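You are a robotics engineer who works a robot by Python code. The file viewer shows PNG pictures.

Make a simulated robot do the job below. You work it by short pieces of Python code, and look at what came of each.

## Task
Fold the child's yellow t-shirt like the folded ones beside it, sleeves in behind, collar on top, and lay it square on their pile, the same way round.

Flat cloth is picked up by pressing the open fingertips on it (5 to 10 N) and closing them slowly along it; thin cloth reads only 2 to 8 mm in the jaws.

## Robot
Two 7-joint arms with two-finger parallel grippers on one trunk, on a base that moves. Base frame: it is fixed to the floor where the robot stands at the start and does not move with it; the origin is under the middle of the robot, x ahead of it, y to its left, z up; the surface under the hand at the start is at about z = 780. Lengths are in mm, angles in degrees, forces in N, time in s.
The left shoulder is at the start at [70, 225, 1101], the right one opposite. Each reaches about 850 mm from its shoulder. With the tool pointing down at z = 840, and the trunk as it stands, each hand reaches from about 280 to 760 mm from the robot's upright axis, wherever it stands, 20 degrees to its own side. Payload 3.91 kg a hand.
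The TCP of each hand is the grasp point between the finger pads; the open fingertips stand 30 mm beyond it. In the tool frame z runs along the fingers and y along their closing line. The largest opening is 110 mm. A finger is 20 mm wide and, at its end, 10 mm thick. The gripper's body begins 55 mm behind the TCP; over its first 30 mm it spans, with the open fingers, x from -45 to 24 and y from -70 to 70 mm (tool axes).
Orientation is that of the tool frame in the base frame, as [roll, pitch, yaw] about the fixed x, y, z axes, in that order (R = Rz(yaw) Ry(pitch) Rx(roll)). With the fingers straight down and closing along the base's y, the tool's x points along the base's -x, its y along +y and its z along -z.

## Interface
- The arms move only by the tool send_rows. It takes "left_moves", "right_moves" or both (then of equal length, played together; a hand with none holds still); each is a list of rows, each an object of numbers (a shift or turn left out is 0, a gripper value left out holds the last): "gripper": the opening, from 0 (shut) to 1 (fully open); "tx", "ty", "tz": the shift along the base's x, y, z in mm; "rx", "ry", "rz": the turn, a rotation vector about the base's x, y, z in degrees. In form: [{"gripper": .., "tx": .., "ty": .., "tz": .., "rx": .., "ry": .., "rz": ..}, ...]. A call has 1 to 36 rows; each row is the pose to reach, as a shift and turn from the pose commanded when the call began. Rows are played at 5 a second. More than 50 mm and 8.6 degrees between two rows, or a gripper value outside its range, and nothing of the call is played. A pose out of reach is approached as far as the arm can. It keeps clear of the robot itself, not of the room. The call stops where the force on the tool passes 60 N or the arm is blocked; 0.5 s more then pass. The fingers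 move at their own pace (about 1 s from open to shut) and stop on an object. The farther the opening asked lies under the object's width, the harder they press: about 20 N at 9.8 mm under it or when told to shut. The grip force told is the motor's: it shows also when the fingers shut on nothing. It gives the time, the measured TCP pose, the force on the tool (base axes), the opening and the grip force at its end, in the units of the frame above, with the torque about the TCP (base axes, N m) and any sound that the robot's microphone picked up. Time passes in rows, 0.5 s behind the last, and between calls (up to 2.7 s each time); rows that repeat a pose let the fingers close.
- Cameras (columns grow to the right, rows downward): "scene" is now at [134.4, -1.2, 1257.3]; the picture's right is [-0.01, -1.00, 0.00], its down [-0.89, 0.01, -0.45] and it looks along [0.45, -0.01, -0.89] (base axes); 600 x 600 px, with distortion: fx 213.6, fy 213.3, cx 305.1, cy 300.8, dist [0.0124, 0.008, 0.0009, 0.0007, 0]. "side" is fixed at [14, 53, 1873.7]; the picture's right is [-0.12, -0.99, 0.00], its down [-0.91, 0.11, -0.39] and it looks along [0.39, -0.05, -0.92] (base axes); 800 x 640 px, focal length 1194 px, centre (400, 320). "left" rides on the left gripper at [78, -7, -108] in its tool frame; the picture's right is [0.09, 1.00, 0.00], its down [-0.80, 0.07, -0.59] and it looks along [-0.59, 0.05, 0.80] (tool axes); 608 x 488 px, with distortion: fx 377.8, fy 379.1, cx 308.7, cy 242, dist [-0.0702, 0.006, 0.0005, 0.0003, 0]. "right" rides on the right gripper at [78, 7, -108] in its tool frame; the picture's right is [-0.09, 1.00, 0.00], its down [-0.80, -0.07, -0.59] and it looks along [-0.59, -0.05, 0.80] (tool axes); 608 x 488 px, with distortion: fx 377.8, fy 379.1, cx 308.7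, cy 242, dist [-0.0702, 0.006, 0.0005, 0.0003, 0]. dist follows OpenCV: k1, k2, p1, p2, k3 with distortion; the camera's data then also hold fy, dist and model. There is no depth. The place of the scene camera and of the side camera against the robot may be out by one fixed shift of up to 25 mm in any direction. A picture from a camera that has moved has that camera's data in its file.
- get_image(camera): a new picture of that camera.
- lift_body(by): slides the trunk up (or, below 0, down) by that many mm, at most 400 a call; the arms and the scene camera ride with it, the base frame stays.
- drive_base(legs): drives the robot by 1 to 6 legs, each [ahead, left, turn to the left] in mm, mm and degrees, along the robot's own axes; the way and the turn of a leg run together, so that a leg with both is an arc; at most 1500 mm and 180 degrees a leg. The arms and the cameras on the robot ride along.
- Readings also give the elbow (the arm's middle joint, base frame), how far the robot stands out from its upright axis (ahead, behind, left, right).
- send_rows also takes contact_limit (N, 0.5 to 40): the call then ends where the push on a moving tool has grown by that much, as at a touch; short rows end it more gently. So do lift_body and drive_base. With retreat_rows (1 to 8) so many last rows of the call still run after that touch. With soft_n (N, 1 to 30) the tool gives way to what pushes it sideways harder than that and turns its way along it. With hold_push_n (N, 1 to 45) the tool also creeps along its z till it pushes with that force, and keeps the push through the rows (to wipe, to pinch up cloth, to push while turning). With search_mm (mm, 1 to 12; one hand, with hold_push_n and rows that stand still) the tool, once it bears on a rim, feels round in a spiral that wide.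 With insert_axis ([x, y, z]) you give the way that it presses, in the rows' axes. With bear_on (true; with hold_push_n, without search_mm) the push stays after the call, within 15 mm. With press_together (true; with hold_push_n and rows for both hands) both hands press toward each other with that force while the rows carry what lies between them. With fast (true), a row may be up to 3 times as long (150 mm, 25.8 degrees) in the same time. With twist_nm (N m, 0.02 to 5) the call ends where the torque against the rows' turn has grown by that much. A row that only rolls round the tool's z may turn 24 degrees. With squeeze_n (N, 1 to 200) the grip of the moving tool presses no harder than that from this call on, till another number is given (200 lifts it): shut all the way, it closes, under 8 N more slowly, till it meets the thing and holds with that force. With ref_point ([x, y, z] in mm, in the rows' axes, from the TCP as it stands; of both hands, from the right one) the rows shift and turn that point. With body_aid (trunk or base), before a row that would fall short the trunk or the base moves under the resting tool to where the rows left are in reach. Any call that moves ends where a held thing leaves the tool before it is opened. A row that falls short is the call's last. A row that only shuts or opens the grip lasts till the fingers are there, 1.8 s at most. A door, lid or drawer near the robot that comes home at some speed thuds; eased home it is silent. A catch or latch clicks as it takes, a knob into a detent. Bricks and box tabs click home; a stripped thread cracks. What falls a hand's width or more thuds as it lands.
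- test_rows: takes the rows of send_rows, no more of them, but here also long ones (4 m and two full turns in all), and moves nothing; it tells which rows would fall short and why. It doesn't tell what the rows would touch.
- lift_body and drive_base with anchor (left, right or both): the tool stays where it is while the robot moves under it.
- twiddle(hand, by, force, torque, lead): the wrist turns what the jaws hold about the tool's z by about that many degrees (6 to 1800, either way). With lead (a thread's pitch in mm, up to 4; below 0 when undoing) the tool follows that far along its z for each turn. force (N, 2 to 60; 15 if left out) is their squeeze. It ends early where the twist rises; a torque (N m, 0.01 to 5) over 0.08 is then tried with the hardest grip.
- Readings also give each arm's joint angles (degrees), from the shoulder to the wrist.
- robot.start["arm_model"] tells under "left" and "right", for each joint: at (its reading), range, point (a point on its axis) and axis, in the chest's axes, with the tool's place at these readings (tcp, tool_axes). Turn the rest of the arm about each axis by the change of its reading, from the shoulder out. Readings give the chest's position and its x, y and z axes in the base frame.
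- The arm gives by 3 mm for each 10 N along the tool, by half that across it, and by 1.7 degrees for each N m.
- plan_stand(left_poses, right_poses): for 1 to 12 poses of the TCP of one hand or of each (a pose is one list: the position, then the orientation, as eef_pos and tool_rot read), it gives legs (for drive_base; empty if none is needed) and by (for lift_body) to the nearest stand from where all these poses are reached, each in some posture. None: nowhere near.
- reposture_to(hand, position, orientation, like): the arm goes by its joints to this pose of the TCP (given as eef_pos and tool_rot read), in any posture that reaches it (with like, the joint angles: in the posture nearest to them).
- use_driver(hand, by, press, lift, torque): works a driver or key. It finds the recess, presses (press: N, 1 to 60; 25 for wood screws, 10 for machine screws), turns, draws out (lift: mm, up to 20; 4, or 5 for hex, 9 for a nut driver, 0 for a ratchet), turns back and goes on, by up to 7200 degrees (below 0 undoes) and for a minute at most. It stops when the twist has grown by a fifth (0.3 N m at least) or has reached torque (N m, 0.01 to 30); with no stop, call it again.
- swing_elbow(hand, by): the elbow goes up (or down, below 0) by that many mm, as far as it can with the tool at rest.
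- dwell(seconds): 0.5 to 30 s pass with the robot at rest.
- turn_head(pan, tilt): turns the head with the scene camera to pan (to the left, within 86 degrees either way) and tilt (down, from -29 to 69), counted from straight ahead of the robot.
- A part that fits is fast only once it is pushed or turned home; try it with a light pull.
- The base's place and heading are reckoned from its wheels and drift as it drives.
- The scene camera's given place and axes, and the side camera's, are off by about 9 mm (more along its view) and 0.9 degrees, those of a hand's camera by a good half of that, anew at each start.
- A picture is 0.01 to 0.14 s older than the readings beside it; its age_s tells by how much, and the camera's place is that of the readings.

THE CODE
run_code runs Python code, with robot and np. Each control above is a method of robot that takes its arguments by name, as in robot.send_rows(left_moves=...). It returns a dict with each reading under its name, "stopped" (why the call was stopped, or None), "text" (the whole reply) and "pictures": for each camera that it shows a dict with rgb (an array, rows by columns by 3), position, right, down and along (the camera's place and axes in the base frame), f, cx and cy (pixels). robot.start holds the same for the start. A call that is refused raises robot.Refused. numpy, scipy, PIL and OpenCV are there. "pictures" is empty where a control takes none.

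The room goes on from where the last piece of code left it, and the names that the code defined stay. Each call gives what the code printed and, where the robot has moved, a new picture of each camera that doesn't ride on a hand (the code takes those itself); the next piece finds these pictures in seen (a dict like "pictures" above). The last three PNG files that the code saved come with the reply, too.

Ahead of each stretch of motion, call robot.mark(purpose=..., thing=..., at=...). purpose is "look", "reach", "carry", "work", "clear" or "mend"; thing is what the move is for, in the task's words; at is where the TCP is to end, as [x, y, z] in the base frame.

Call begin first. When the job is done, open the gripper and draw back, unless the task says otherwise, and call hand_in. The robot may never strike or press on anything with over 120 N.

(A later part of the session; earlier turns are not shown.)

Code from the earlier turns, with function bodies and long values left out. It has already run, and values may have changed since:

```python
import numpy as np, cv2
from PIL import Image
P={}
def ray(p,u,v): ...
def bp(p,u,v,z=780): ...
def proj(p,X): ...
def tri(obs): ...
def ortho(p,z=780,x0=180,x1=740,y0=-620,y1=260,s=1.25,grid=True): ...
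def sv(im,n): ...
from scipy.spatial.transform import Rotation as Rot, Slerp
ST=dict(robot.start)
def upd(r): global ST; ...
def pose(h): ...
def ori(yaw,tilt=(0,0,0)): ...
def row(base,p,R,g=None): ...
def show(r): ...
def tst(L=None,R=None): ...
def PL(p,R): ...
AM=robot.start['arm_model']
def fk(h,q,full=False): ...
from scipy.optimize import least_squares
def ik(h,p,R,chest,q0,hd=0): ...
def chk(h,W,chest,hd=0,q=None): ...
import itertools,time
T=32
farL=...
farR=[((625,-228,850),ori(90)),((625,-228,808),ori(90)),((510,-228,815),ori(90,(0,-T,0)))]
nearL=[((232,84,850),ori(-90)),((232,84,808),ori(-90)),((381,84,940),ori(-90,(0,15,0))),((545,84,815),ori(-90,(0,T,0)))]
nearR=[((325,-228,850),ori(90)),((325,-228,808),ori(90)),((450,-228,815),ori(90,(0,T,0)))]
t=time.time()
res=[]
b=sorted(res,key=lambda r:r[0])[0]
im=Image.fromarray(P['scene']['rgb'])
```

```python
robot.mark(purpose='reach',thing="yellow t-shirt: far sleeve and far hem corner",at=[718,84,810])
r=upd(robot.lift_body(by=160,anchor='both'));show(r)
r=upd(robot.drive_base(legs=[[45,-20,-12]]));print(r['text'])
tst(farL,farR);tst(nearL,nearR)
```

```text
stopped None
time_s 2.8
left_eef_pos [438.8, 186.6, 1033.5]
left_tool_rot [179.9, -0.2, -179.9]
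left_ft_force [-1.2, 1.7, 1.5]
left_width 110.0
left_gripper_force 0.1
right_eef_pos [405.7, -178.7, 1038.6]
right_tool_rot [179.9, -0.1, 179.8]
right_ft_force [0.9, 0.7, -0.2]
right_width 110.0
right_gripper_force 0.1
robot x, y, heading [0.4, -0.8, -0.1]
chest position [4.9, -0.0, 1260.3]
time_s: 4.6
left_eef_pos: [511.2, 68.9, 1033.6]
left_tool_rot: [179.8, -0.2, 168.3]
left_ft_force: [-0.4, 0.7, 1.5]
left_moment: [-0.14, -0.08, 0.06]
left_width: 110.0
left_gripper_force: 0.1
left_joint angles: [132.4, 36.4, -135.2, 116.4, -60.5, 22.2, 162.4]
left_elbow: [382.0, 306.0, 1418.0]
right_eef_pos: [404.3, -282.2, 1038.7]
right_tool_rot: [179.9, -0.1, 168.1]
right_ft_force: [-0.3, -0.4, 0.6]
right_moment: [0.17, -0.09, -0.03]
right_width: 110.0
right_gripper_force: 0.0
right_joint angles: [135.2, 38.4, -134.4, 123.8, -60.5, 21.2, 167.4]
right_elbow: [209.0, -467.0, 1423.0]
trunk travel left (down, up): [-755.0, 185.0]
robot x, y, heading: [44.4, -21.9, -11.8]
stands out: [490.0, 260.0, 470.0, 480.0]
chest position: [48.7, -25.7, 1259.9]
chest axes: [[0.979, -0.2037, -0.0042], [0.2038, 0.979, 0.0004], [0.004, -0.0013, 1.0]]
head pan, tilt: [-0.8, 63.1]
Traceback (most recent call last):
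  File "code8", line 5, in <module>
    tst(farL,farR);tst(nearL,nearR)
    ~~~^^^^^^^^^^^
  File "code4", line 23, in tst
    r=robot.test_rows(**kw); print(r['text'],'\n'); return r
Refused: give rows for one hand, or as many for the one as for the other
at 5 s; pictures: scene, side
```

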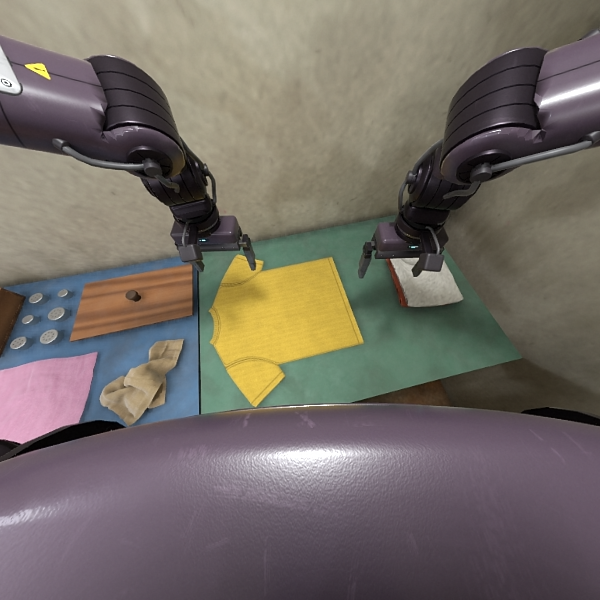

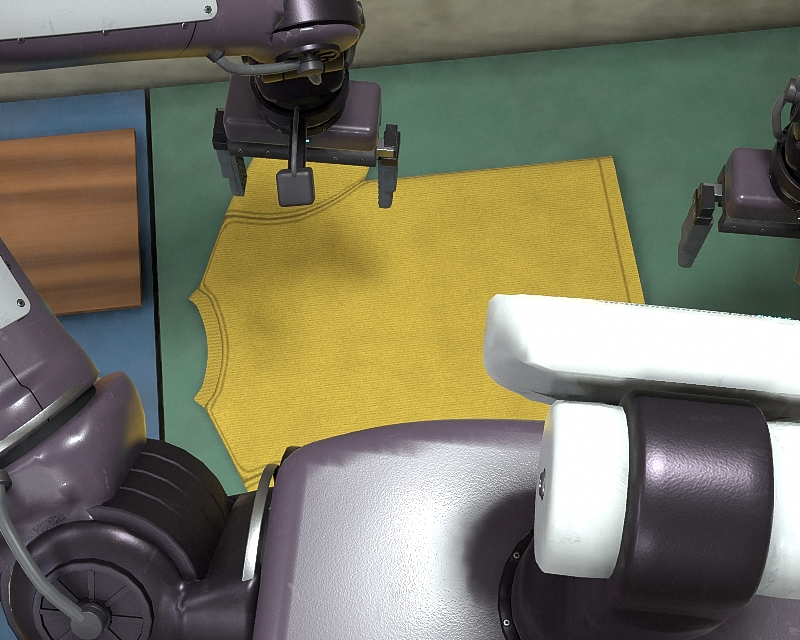

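```python
def cams(*cs):
    global P
    for c in cs: P[c]=robot.get_image(camera=c)['pictures'][c]
P0=dict(P)
cams('scene','side','left','right')
print(bp(P['side'],150,88),bp(P['side'],450,60),bp(P['side'],790,28))
for a in (farL,nearL): tst(L=a)
for a in (farR,nearR): tst(R=a)
sv(P['left']['rgb'],'a.png');sv(P['right']['rgb'],'b.png')
Image.fromarray(P['scene']['rgb']).crop((180,150,600,450)).resize((1260,900),Image.LANCZOS).save('c.png')
```

```text
[785.9 233.3 780. ] [782.9 -95.6 780. ] [ 779.7 -477.3  780. ]
every row is in reach 

every row is in reach 

every row is in reach 

every row is in reach
at 5 s; pictures: scene, side, a.png, b.png, c.png
```

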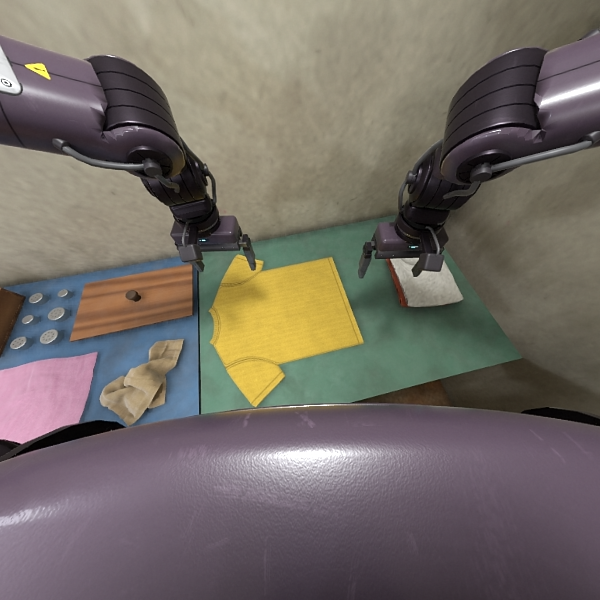

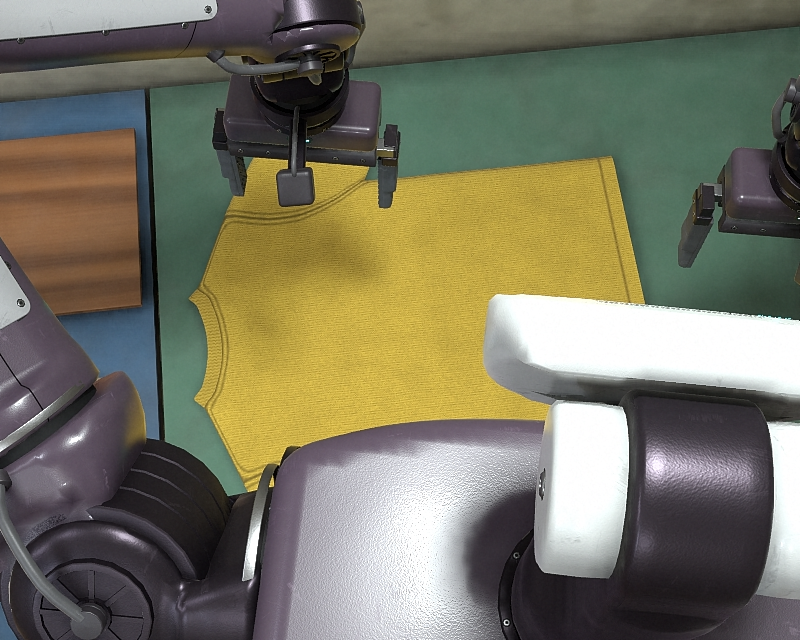

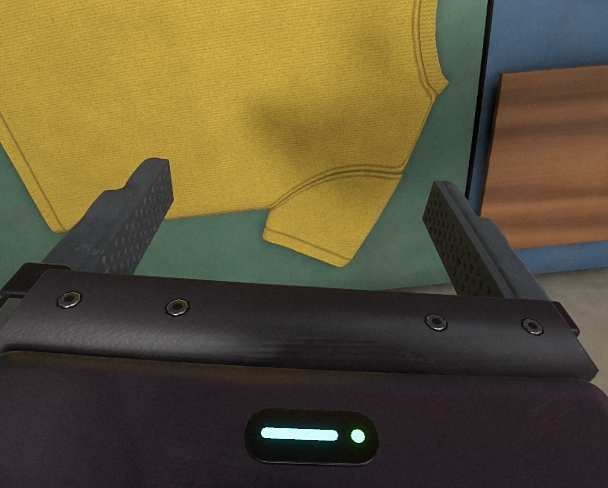

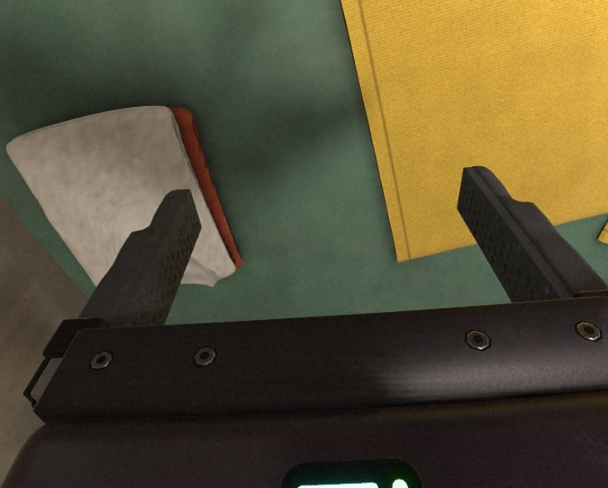

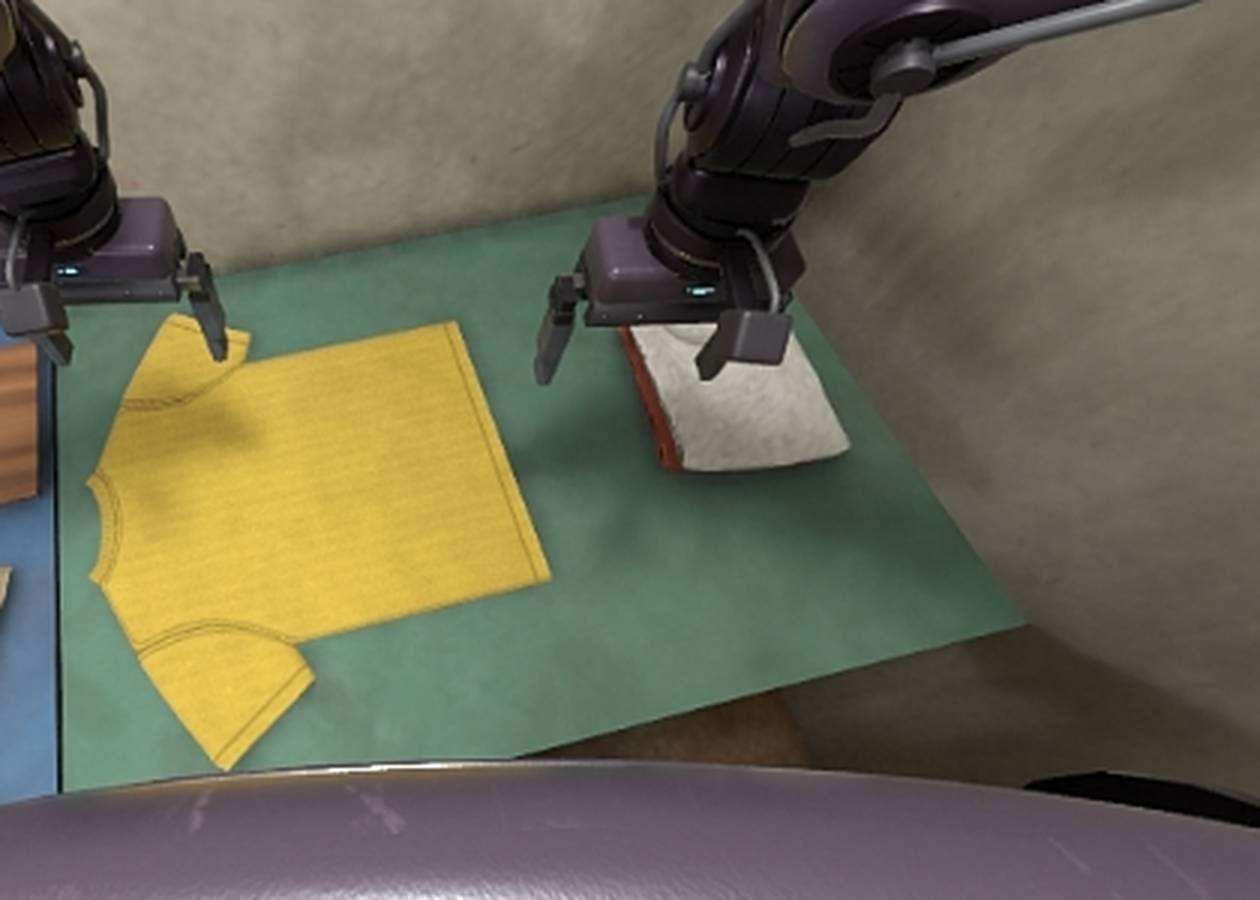

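```python
def wall(p,x):
    ys=np.arange(130,-250,-3.);zs=np.arange(1250,830,-3.)
    Z,Y=np.meshgrid(zs,ys,indexing='ij');uv=proj(p,np.stack([np.full(Z.size,x),Y.ravel(),Z.ravel()],1)).reshape(Z.shape+(2,)).astype(np.float32)
    g=cv2.remap(p['rgb'].mean(2).astype(np.float32),uv[...,0],uv[...,1],cv2.INTER_LINEAR)
    return g
from scipy.ndimage import gaussian_filter as gf
for x in range(760,900,10):
    a=wall(P0['scene'],x);b=wall(P['scene'],x)
    m=gf(((a<95)|(b<95)).astype(float),5)<0.02
    a=gf(a,1)-gf(a,5);b=gf(b,1)-gf(b,5)
    best=max((np.corrcoef(np.roll(a,s,1)[m&np.roll(m,s,1)],b[m&np.roll(m,s,1)])[0,1].round(3),s) for s in range(-5,6))
    print(x,m.mean().round(2),best)
L=P['left'];R=P['right']
for z in(780,772):
  print('L',z,[bp(L,*uv,z) for uv in[(346,267),(263,238),(270,208),(54,232),(449,84)]])
  print('R',z,bp(R,398,262,z),bp(P0['right'],275,275,z),bp(P0['left'],320,64,z),bp(P0['left'],309,172,z))
print(tri([(L,449,84),(P0['left'],309,172)]),tri([(R,398,262),(P0['right'],275,275)]),tri([(L,54,232),(R,398,262)]))
```

```text
760 0.49 (np.float64(0.495), 0)
770 0.5 (np.float64(0.641), 0)
780 0.51 (np.float64(0.704), 0)
790 0.51 (np.float64(0.642), 0)
800 0.51 (np.float64(0.496), -1)
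810 0.51 (np.float64(0.294), -1)
820 0.52 (np.float64(0.115), -1)
830 0.52 (np.float64(-0.01), -1)
840 0.52 (np.float64(-0.069), -1)
850 0.52 (np.float64(-0.069), 0)
860 0.53 (np.float64(-0.049), 2)
870 0.53 (np.float64(-0.013), 2)
880 0.54 (np.float64(0.015), 2)
890 0.54 (np.float64(0.048), 1)
L 780 [array([741.1,  88.9, 780. ]), array([685.4,  -5.7, 780. ]), array([646. ,   9.7, 780. ]), array([ 646.8, -254.8,  780. ]), array([533.3, 196.8, 780. ])]
R 780 [ 650.3 -239.3  780. ] [ 646.4 -244.4  780. ] [429.6 195.8 780. ] [536.  195.6 780. ]
L 772 [array([747.9,  89.1, 772. ]), array([690.9,  -7.5, 772. ]), array([650.6,   8.2, 772. ]), array([ 651.5, -262.1,  772. ]), array([535.4, 199.5, 772. ])]
R 772 [ 657.3 -238.9  772. ] [ 653.3 -246.   772. ] [431.  196.2 772. ] [539.9 196.  772. ]
[531.9 194.9 787.3] [ 630.1 -240.5  801. ] [ 637.3 -240.2  795.5]
at 5 s; pictures: none, as the robot has not moved
```

```python
def fingers(h,p=None,w=None,off=(0,0,0)):
    pos,R=pose(h);w=ST[h+'_width'] if w is None else w
    out=[]
    for s in(-1,1):
        q=np.array([[10,s*w/2,30],[-10,s*w/2,30],[-10,s*(w/2+10),30],[10,s*(w/2+10),30]])
        out.append(R.apply(q)+pos+off)
    return out
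def draw(p,polys,sc=2,col=(255,0,0),crop=None):
    im=cv2.resize(p['rgb'],None,fx=sc,fy=sc,interpolation=cv2.INTER_CUBIC)
    for q in polys:
        uv=(proj(p,q)+.5)*sc-.5
        cv2.polylines(im,[np.round(uv).astype(np.int32)],True,col,1)
    if crop: im=im[crop[1]*sc:crop[3]*sc,crop[0]*sc:crop[2]*sc]
    return im
sv(draw(P['left'],fingers('left'),3,crop=(100,120,520,300)),'a.png')
sv(draw(P['right'],fingers('right'),3,crop=(120,120,540,300)),'b.png')
sv(draw(P['side'],fingers('left')+fingers('right'),2,crop=(180,60,760,300)),'c.png')
```

```text
at 5 s; pictures: a.png, b.png, c.png
```

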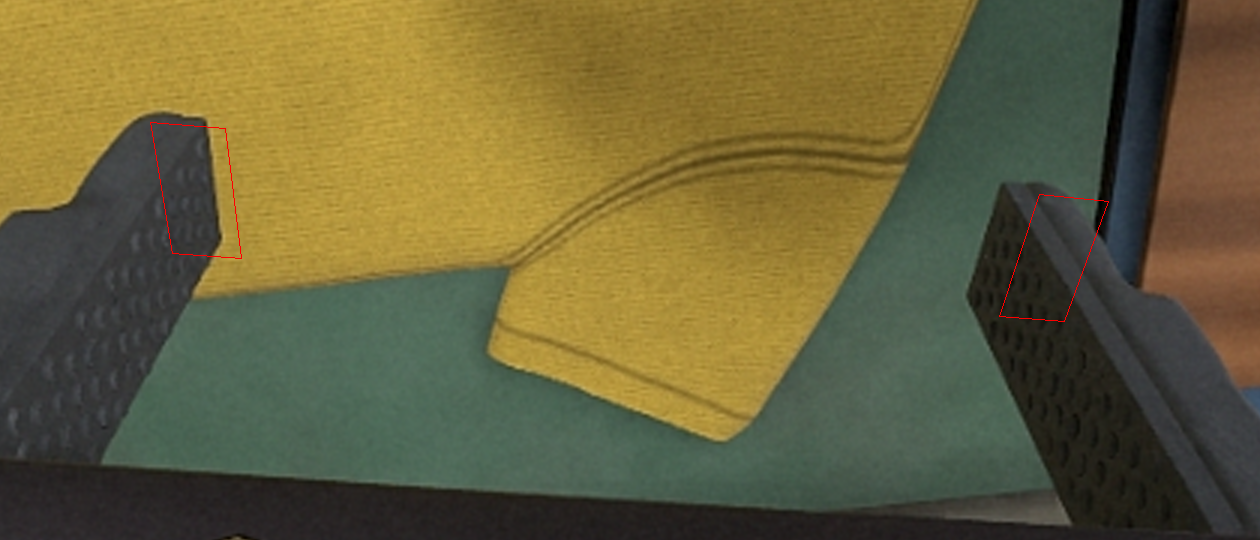

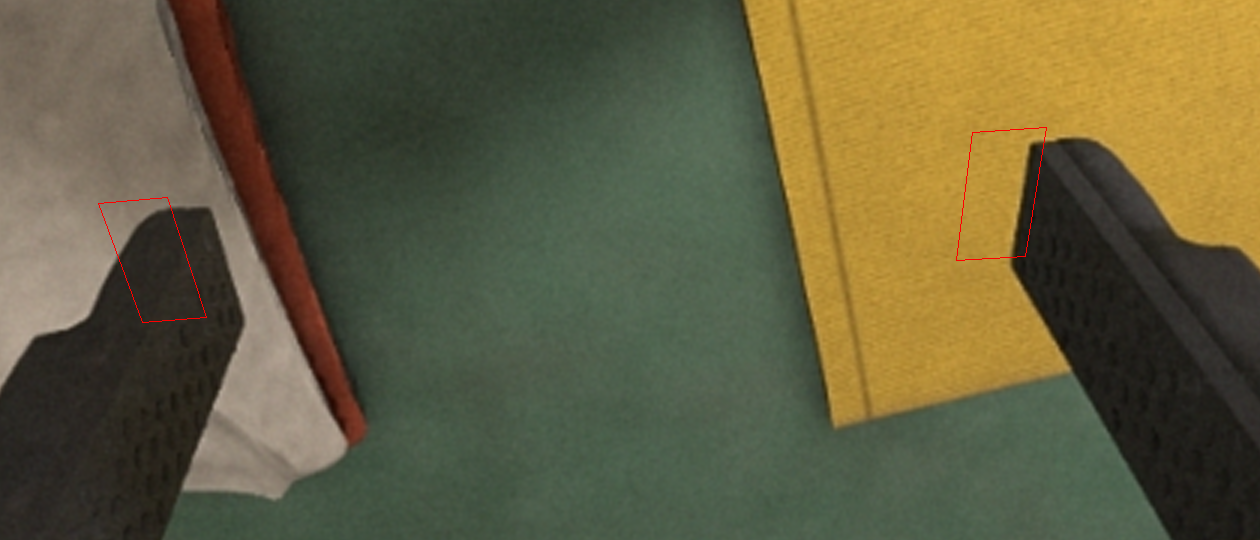

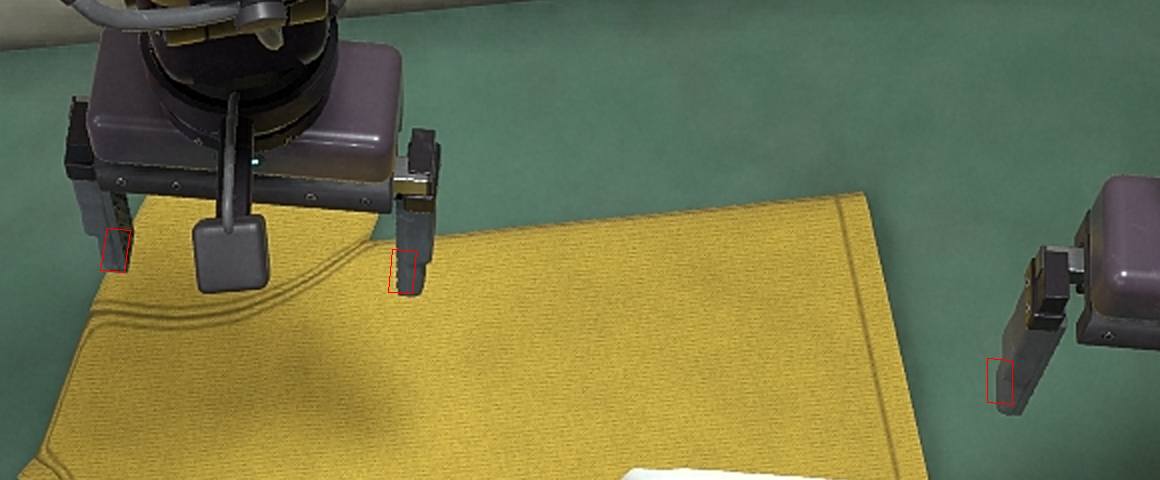

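```python
obs={'left':[(168.3,159.7),(173.3,199.3),(434.3,181),(422,218.7)],'right':[(190,189),(201,227),(463.3,168.3),(457.3,207.3)]}
COR={}
for h in obs:
    pos,R=pose(h);pts=R.apply(np.array([[9,-55,30],[-9,-55,30],[9,55,30],[-9,55,30]]))+pos
    def mod(x):
        p=dict(P[h]);p['position']=p['position']+R.apply(x[:3]);dR=R*Rot.from_rotvec(x[3:],degrees=True)*R.inv()
        for k in('right','down','along'):p[k]=dR.apply(p[k])
        return p
    s=least_squares(lambda x:np.r_[(proj(mod(x),pts)-obs[h]).ravel(),x[:3]/3.5,x[3:]/0.35],np.zeros(6))
    COR[h]=s.x;print(h,s.x,s.fun[:8])
def fix(h,p):
    R=pose(h)[1];x=COR[h];p=dict(p);p['position']=p['position']+R.apply(x[:3]);dR=R*Rot.from_rotvec(x[3:],degrees=True)*R.inv()
    for k in('right','down','along'):p[k]=dR.apply(p[k])
    return p
def cams(*cs):
    for c in cs:
        p=robot.get_image(camera=c)['pictures'][c]
        P[c]=fix(c,p) if c in COR else p
cams('left','right');L=P['left'];R=P['right']
for z in(780,785):
  print('L',z,[bp(L,*uv,z) for uv in[(342,267),(263,238),(270,208),(54,232),(449,84)]]);print('R',bp(R,398,262,z))
from scipy.interpolate import CubicSpline,PchipInterpolator
def path(h,W,n,g0=None,ease=True):
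    # W: list of (p,R,g); smooth curve from the present pose through them, n rows
    p0,Rs=pose(h);g0=ST[h+'_width'] if g0 is None else g0
    ps=[p0]+[np.array(w[0],float) for w in W];Rr=[Rs]+[w[1] for w in W]
    gs=[g0]+[w[2] for w in W]
    rv=[(r*Rs.inv()).as_rotvec(degrees=True) for r in Rr]
    d=[max(np.linalg.norm(ps[i+1]-ps[i]),np.linalg.norm(rv[i+1]-rv[i])*4,1) for i in range(len(W))]
    s=np.r_[0,np.cumsum(d)];s/=s[-1]
    fp=PchipInterpolator(s,np.array(ps));fr=PchipInterpolator(s,np.array(rv))
    t=np.arange(1,n+1)/n
    if ease:t=0.4*t+0.6*(0.5-0.5*np.cos(np.pi*t))
    out=[]
    for u in t:
        g=None if any(x is None for x in gs) else float(np.interp(u,s,gs))
        out.append((fp(u),Rot.from_rotvec(fr(u),degrees=True)*Rs,g))
    return out
def go(L=None,R=None,test=True,**kw):
    a={}
    if L: a['left_moves']=[row(pose('left'),*w) for w in L]
    if R: a['right_moves']=[row(pose('right'),*w) for w in R]
    if test:
        t=robot.test_rows(**a)['text']
        if 'every row is in reach' not in t: print('NOT RUN:',t);return None
    r=upd(robot.send_rows(**a,**kw));show(r);return r
robot.mark(purpose='reach',thing="yellow t-shirt: far sleeve tip and far hem corner",at=[706,85,810])
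go(path('left',[((680,85,900),ori(-85),50),((698,85,850),ori(-90),44)],15),path('right',[((610,-228,900),ori(80),46),((626,-226,850),ori(90),38)],15))
cams('left','right','side')
sv(draw(P['left'],fingers('left'),1),'a.png');sv(draw(P['right'],fingers('right'),1),'b.png')
```

```text
left [-0.   3.5 -3.5 -0.1 -0.  -0.1] [-0.2  0.5 -0.1 -0.5 -0.3  0.8  0.8 -0.8]
right [-0.3 -6.4  3.3  0.2  0.1  0.1] [-0.1  0.7  0.  -0.8 -0.  -0.1 -0.1  0. ]
L 780 [array([744.5,  88.4, 780. ]), array([688.7,  -2.1, 780. ]), array([648.9,  13.3, 780. ]), array([ 649.8, -253.2,  780. ]), array([535. , 202.2, 780. ])]
R [ 645.2 -247.1  780. ]
L 785 [array([740.2,  88.2, 785. ]), array([685.3,  -1. , 785. ]), array([646. ,  14.2, 785. ]), array([ 646.9, -248.6,  785. ]), array([533.7, 200.6, 785. ])]
R [ 640.9 -247.4  785. ]
Traceback (most recent call last):
  File "code12", line 49, in <module>
    go(path('left',[((680,85,900),ori(-85),50),((698,85,850),ori(-90),44)],15),path('right',[((610,-228,900),ori(80),46),((626,-226,850),ori(90),38)],15))
    ~~^^^^^^^^^^^^^^^^^^^^^^^^^^^^^^^^^^^^^^^^^^^^^^^^^^^^^^^^^^^^^^^^^^^^^^^^^^^^^^^^^^^^^^^^^^^^^^^^^^^^^^^^^^^^^^^^^^^^^^^^^^^^^^^^^^^^^^^^^^^^^^^^^^^^
  File "code12", line 47, in go
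    r=upd(robot.send_rows(**a,**kw));show(r);return r
          ~~~~~~~~~~~~~~~^^^^^^^^^^
Refused: row 5 steps farther than a row can; nothing moved
at 5 s; pictures: scene, side
```

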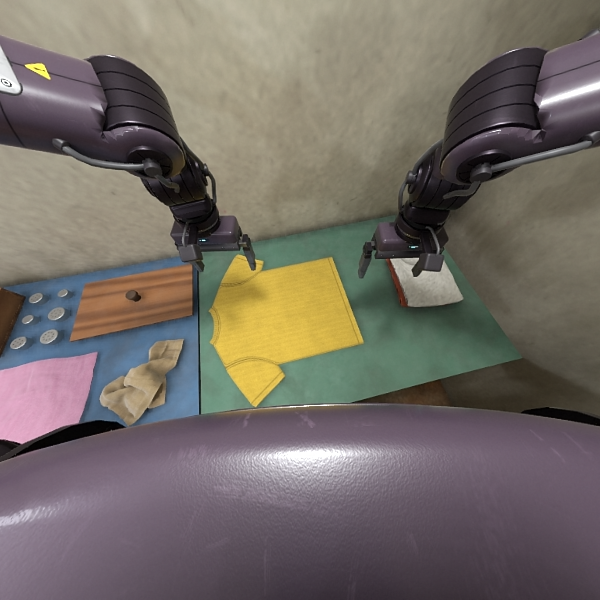

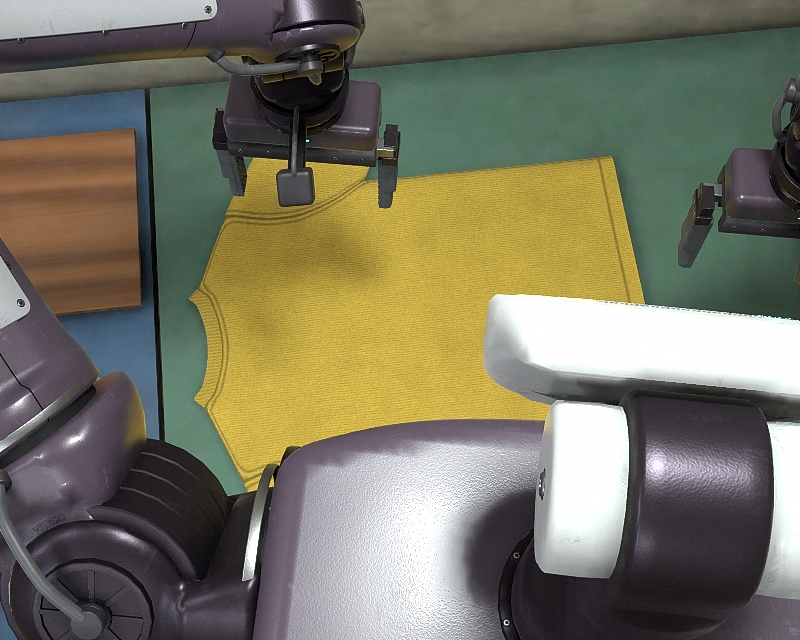

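```python
def maxstep(h,W):
    p,R=pose(h);a=b=0
    for w in W:
        a=max(a,np.linalg.norm(w[0]-p));b=max(b,np.degrees((w[1]*R.inv()).magnitude()));p,R=np.array(w[0],float),w[1]
    return a,b
def both(WL,WR,n=6,vmax=42,wmax=8.2,**k):
    while True:
        L=path('left',WL,n,**k) if WL else None;R=path('right',WR,n,**k) if WR else None
        m=[maxstep(h,w) for h,w in(('left',L),('right',R)) if w]
        if all(a<vmax and b<wmax for a,b in m):return L,R
        n+=1
L,R=both([((675,85,900),ori(-80),50),((700,85,845),ori(-90),44)],[((605,-228,900),ori(72),48),((626,-226,845),ori(90),38)]);print(len(L))
go(L,R)
cams('left','right','side')
sv(draw(P['left'],fingers('left'),1),'a.png');sv(draw(P['right'],fingers('right'),1),'b.png')
```

```text
17
stopped None
time_s 9.4
left_eef_pos [698.7, 85.9, 845.6]
left_tool_rot [-179.9, 0.1, 89.9]
left_ft_force [1.3, 2.4, 2.3]
left_width 43.3
left_gripper_force 0.1
right_eef_pos [627.5, -224.2, 845.0]
right_tool_rot [179.9, 0.0, -89.9]
right_ft_force [0.5, -1.2, 1.1]
right_width 39.4
right_gripper_force 0.1
robot x, y, heading [44.4, -21.8, -11.7]
chest position [50.8, -24.4, 1259.4]
at 9 s; pictures: scene, side, a.png, b.png
```

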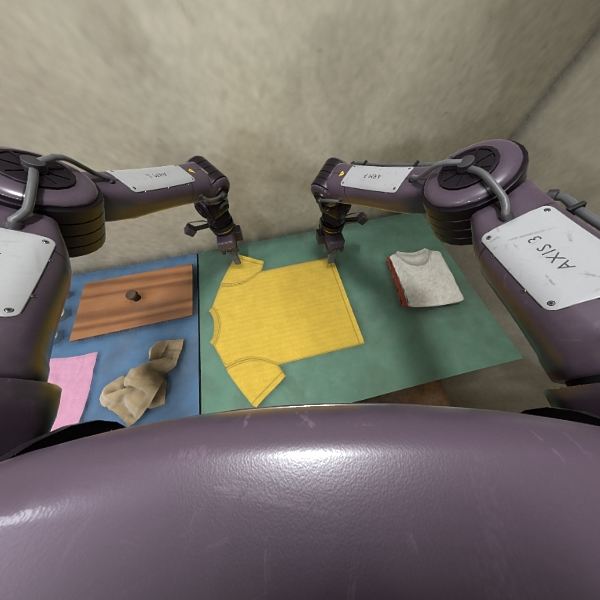

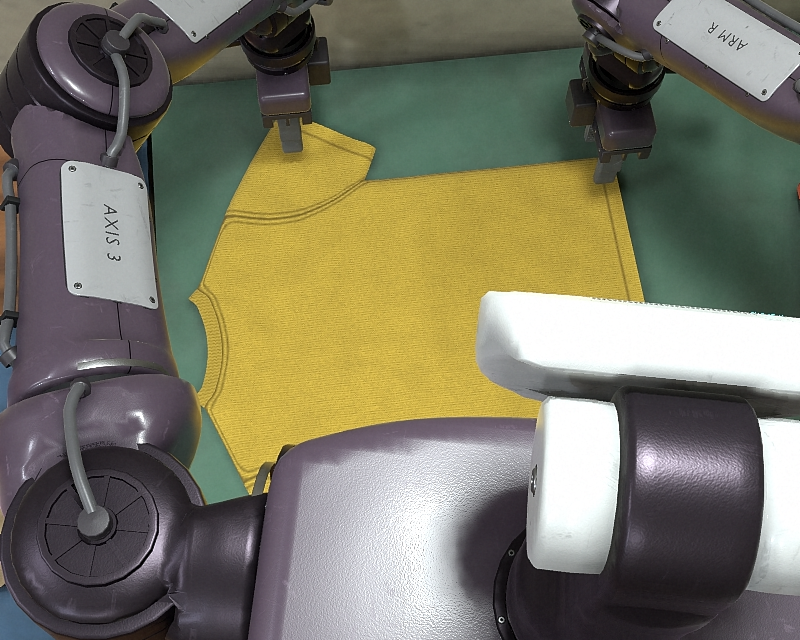

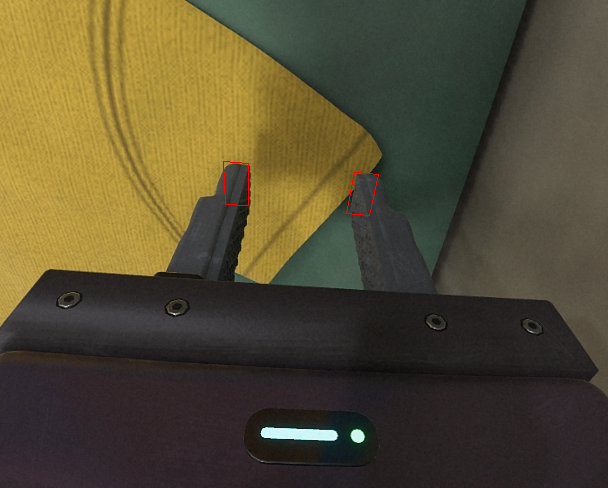

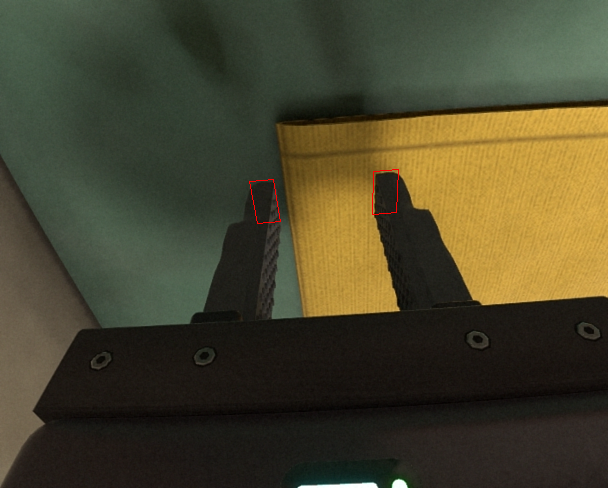

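```python
L=P['left'];R=P['right']
for z in(780,784):
    print(z,'tip',bp(L,382,156,z),bp(L,370,132,z),'cuff',bp(L,272,283,z),'top',bp(L,190,2,z),'wall',bp(L,526,2,z),bp(L,437,285,z))
    print('hem',bp(R,277,124,z),bp(R,303,315,z),bp(R,606,106,z))
sv(ortho(L,783,620,800,0,180,5),'a.png');sv(ortho(R,783,540,700,-290,-130,5),'b.png')
Image.fromarray(R['rgb']).crop((250,80,450,200)).resize((1200,720),Image.LANCZOS).point(lambda v:255*(v/255)**0.7).save('c.png')
```

```text
780 tip [739.3  88.7 780. ] [731.  100.4 780. ] cuff [686.9  -2.2 780. ] top [648.6 148.6 780. ] wall [785.5 162.1 780. ] [792.4   5.3 780. ]
hem [ 646.7 -244.5  780. ] [ 647.1 -117.7  780. ] [ 494. -242.  780.]
784 tip [738.3  90.4 784. ] [730.2 101.8 784. ] cuff [687.2   1.5 784. ] top [649.7 149.  784. ] wall [783.5 162.2 784. ] [790.2   8.8 784. ]
hem [ 646.3 -245.8  784. ] [ 646.6 -122.   784. ] [ 497.1 -243.4  784. ]
at 9 s; pictures: a.png, b.png, c.png
```

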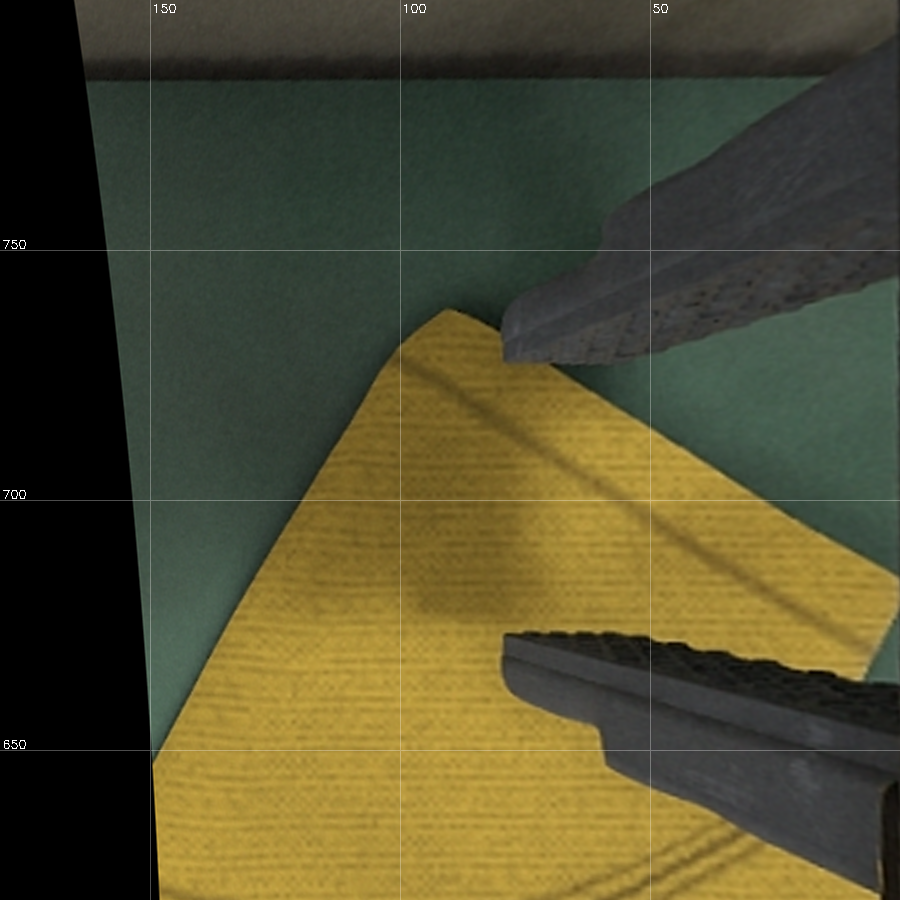

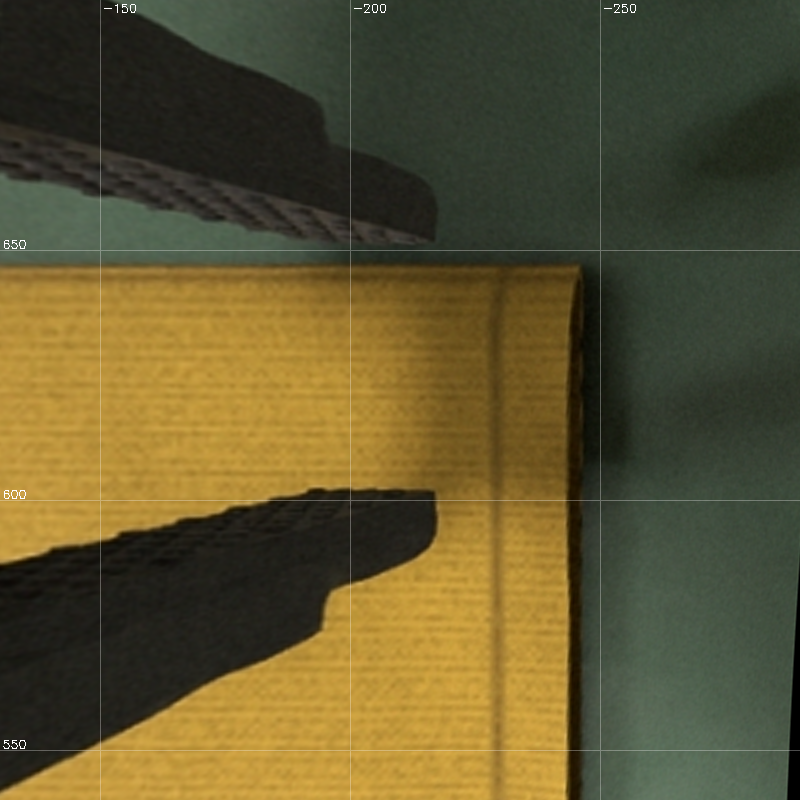

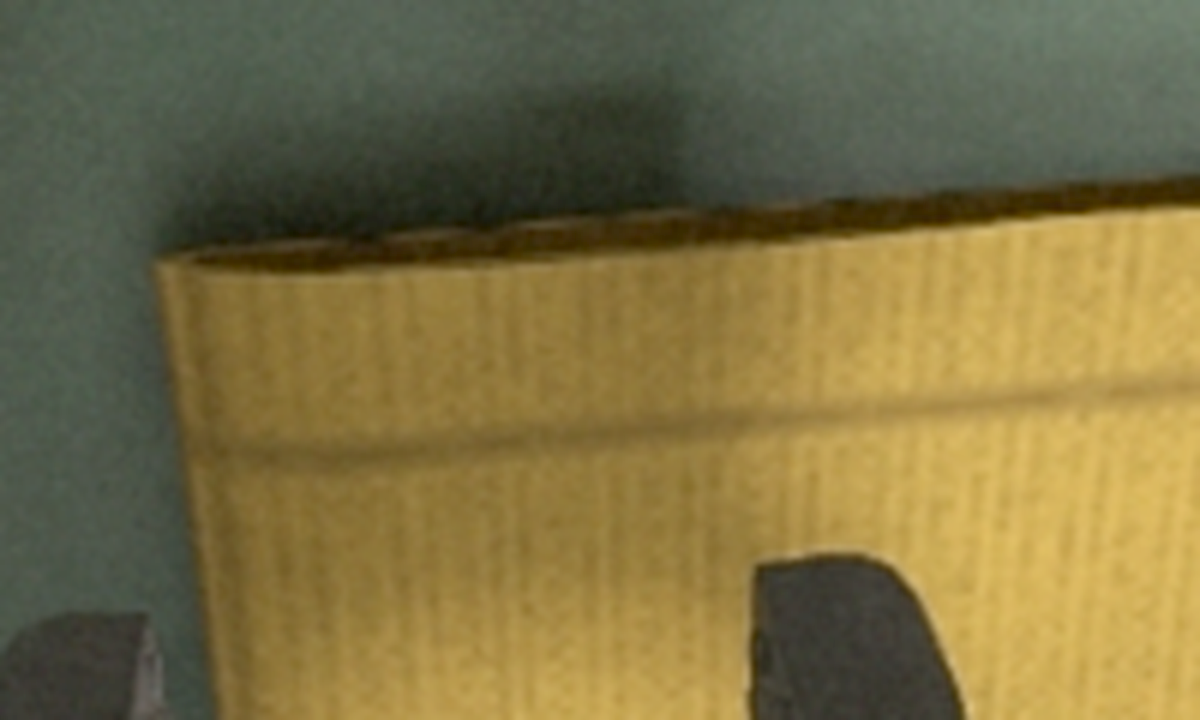

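```python
L=[((705,86.5,832),ori(-90)),((709,87,822),ori(-90))]+[((709,87,z),ori(-90)) for z in(818,814,810,806,802)]
R=[((625.5,-227,832),ori(90)),((624.5,-229,822),ori(90))]+[((624.5,-229,z),ori(90)) for z in(818,814,810,806,802)]
r=go(L,R,contact_limit=6);print(r['text'])
cams('left','right')
sv(draw(P['left'],fingers('left'),1),'a.png');sv(draw(P['right'],fingers('right'),1),'b.png')
```

```text
stopped stopped in row 6 (left hand): the force on the tool changed by as much as was asked; the commanded pose now lies on the row's line, as far along as the tool got
time_s 11.8
left_eef_pos [709.9, 86.1, 813.0]
left_tool_rot [-179.9, 0.1, 89.9]
left_ft_force [-0.1, 2.5, 3.3]
left_width 43.3
left_gripper_force 0.1
right_eef_pos [624.6, -228.4, 813.1]
right_tool_rot [-179.9, -0.2, -89.9]
right_ft_force [0.5, -1.4, 3.1]
right_width 35.5
right_gripper_force 0.2
robot x, y, heading [44.4, -21.8, -11.7]
chest position [50.1, -24.7, 1259.6]
time_s: 11.8
left_eef_pos: [709.9, 86.1, 813.0]
left_tool_rot: [-179.9, 0.1, 89.9]
left_ft_force: [-0.1, 2.5, 3.3]
left_moment: [-0.24, -0.13, 0.21]
left_width: 43.3
left_gripper_force: 0.1
left_joint angles: [80.6, 13.4, -124.5, 34.8, -59.2, 23.2, 42.4]
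left_elbow: [453.0, 175.0, 1201.0]
right_eef_pos: [624.6, -228.4, 813.1]
right_tool_rot: [-179.9, -0.2, -89.9]
right_ft_force: [0.5, -1.4, 3.1]
right_moment: [0.09, 0.05, 0.06]
right_width: 35.5
right_gripper_force: 0.2
right_joint angles: [80.8, -2.7, -126.1, 35.5, -59.7, 21.7, 35.4]
right_elbow: [360.0, -289.0, 1201.0]
left joints allow a turn about the tool's z of: [230.0, -170.0]
right joints allow a turn about the tool's z of: [170.0, -220.0]
trunk travel left (down, up): [-755.0, 185.0]
robot x, y, heading: [44.4, -21.8, -11.7]
stands out: [690.0, 260.0, 360.0, 290.0]
chest position: [50.1, -24.7, 1259.6]
chest axes: [[0.979, -0.2036, -0.0051], [0.2036, 0.9791, -0.0005], [0.0051, -0.0005, 1.0]]
head pan, tilt: [-0.8, 63.1]
stopped in row 6 (left hand): the force on the tool changed by as much as was asked; the commanded pose now lies on the row's line, as far along as the tool got
at 12 s; pictures: scene, side, a.png, b.png
```

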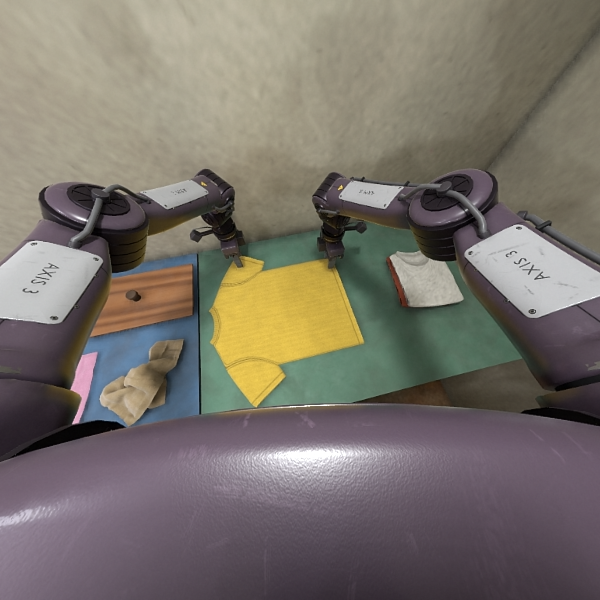

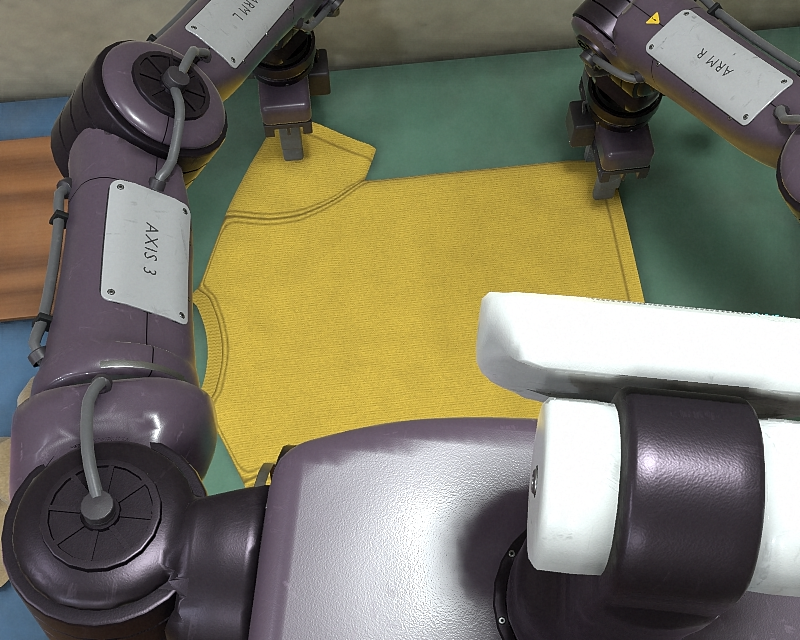

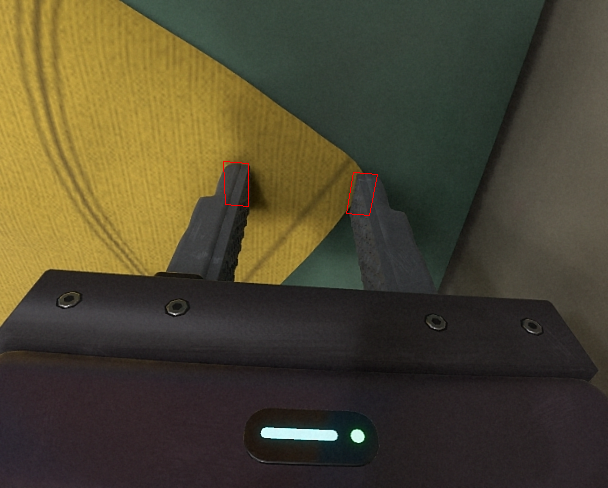

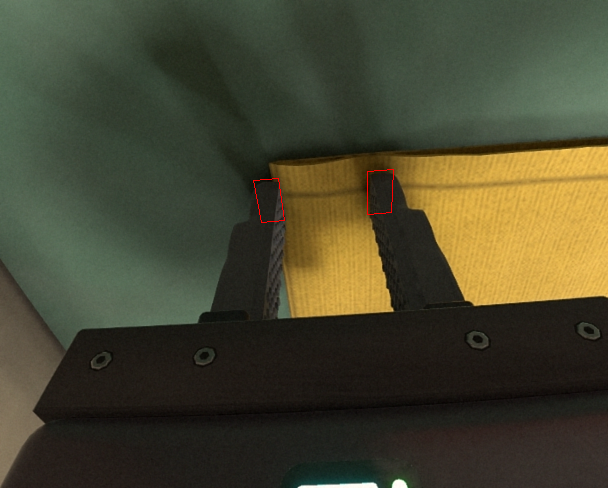

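```python
def pinch(dirs,push=7,n=8,frac=0.8):
    # dirs: hand -> unit vector from the edge into the cloth
    a={}
    for h,d in dirs.items():
        w=ST[h+'_width'];d=np.array(d,float);rows=[]
        gs=[w,w]+list(np.linspace(w,12,n)[1:])+[0,0,0,0]
        for i,g in enumerate(gs):
            gp=max(gs[max(i-1,0)],6)
            s=d*(w-gp)/2*frac
            rw=dict(tx=float(s[0]),ty=float(s[1]),tz=0.)
            if i>=2: rw['gripper']=float(g/110)
            rows.append(rw)
        a[h+'_moves']=rows
    r=upd(robot.send_rows(**a,hold_push_n=push));show(r);return r
robot.mark(purpose='reach',thing="yellow t-shirt: pinch far sleeve tip and far hem corner",at=[695,86,812])
r=pinch({'left':(-1,0),'right':(-1,0)},n=7)
cams('left','right')
sv(P['left']['rgb'],'a.png');sv(P['right']['rgb'],'b.png')
```

```text
stopped None
time_s 14.8
left_eef_pos [695.5, 86.8, 812.3]
left_tool_rot [179.7, 0.2, 90.3]
left_ft_force [2.8, 1.5, 8.9]
left_width 4.7
left_gripper_force 3.6
right_eef_pos [614.1, -229.9, 812.7]
right_tool_rot [-179.9, -0.2, -90.1]
right_ft_force [2.0, 1.1, 7.5]
right_width 5.5
right_gripper_force 4.2
robot x, y, heading [44.4, -21.8, -11.7]
chest position [49.6, -24.4, 1259.7]
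at 15 s; pictures: scene, side, a.png, b.png
```

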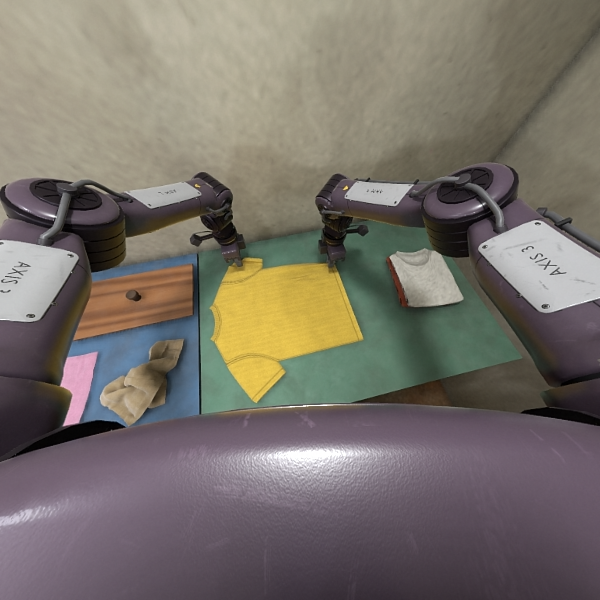

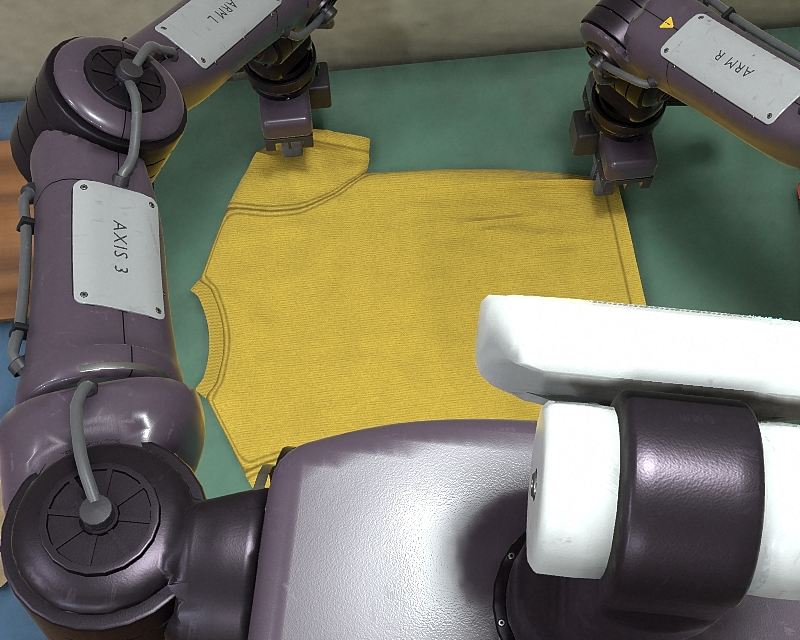

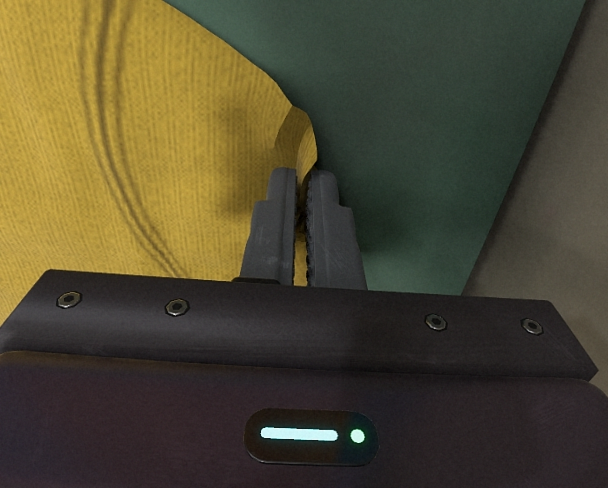

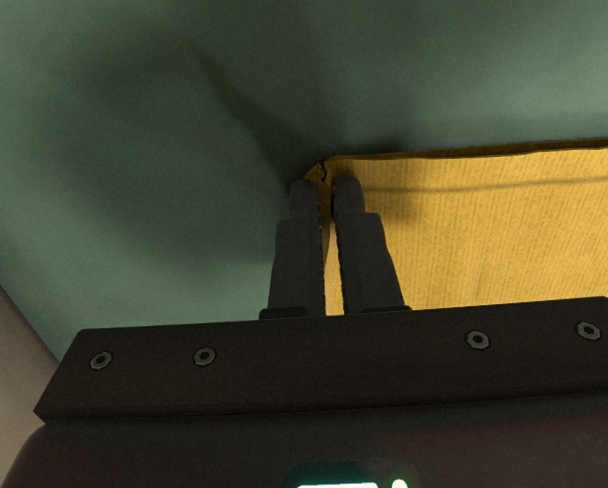

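```python
Pscene1=P['scene']
cams('scene','side')
def ymask(im):
    h=cv2.cvtColor(im,cv2.COLOR_RGB2HSV);return (h[...,0]>17)&(h[...,0]<32)&(h[...,1]>120)&(h[...,2]>60)
kw=dict(z=784,x0=180,x1=760,y0=-300,y1=260,s=1.6)
a=ortho(P['scene'],**kw);m=ymask(ortho(Pscene1,grid=False,**kw))
c,_=cv2.findContours(m.astype(np.uint8),cv2.RETR_EXTERNAL,cv2.CHAIN_APPROX_NONE);cv2.drawContours(a,c,-1,(255,0,0),1);sv(a,'a.png')
a=ortho(P['side'],**kw);m=ymask(ortho(P0['side'],grid=False,**kw))
c,_=cv2.findContours(m.astype(np.uint8),cv2.RETR_EXTERNAL,cv2.CHAIN_APPROX_NONE);cv2.drawContours(a,c,-1,(255,0,0),1);sv(a,'b.png')
```

```text
at 15 s; pictures: a.png, b.png
```

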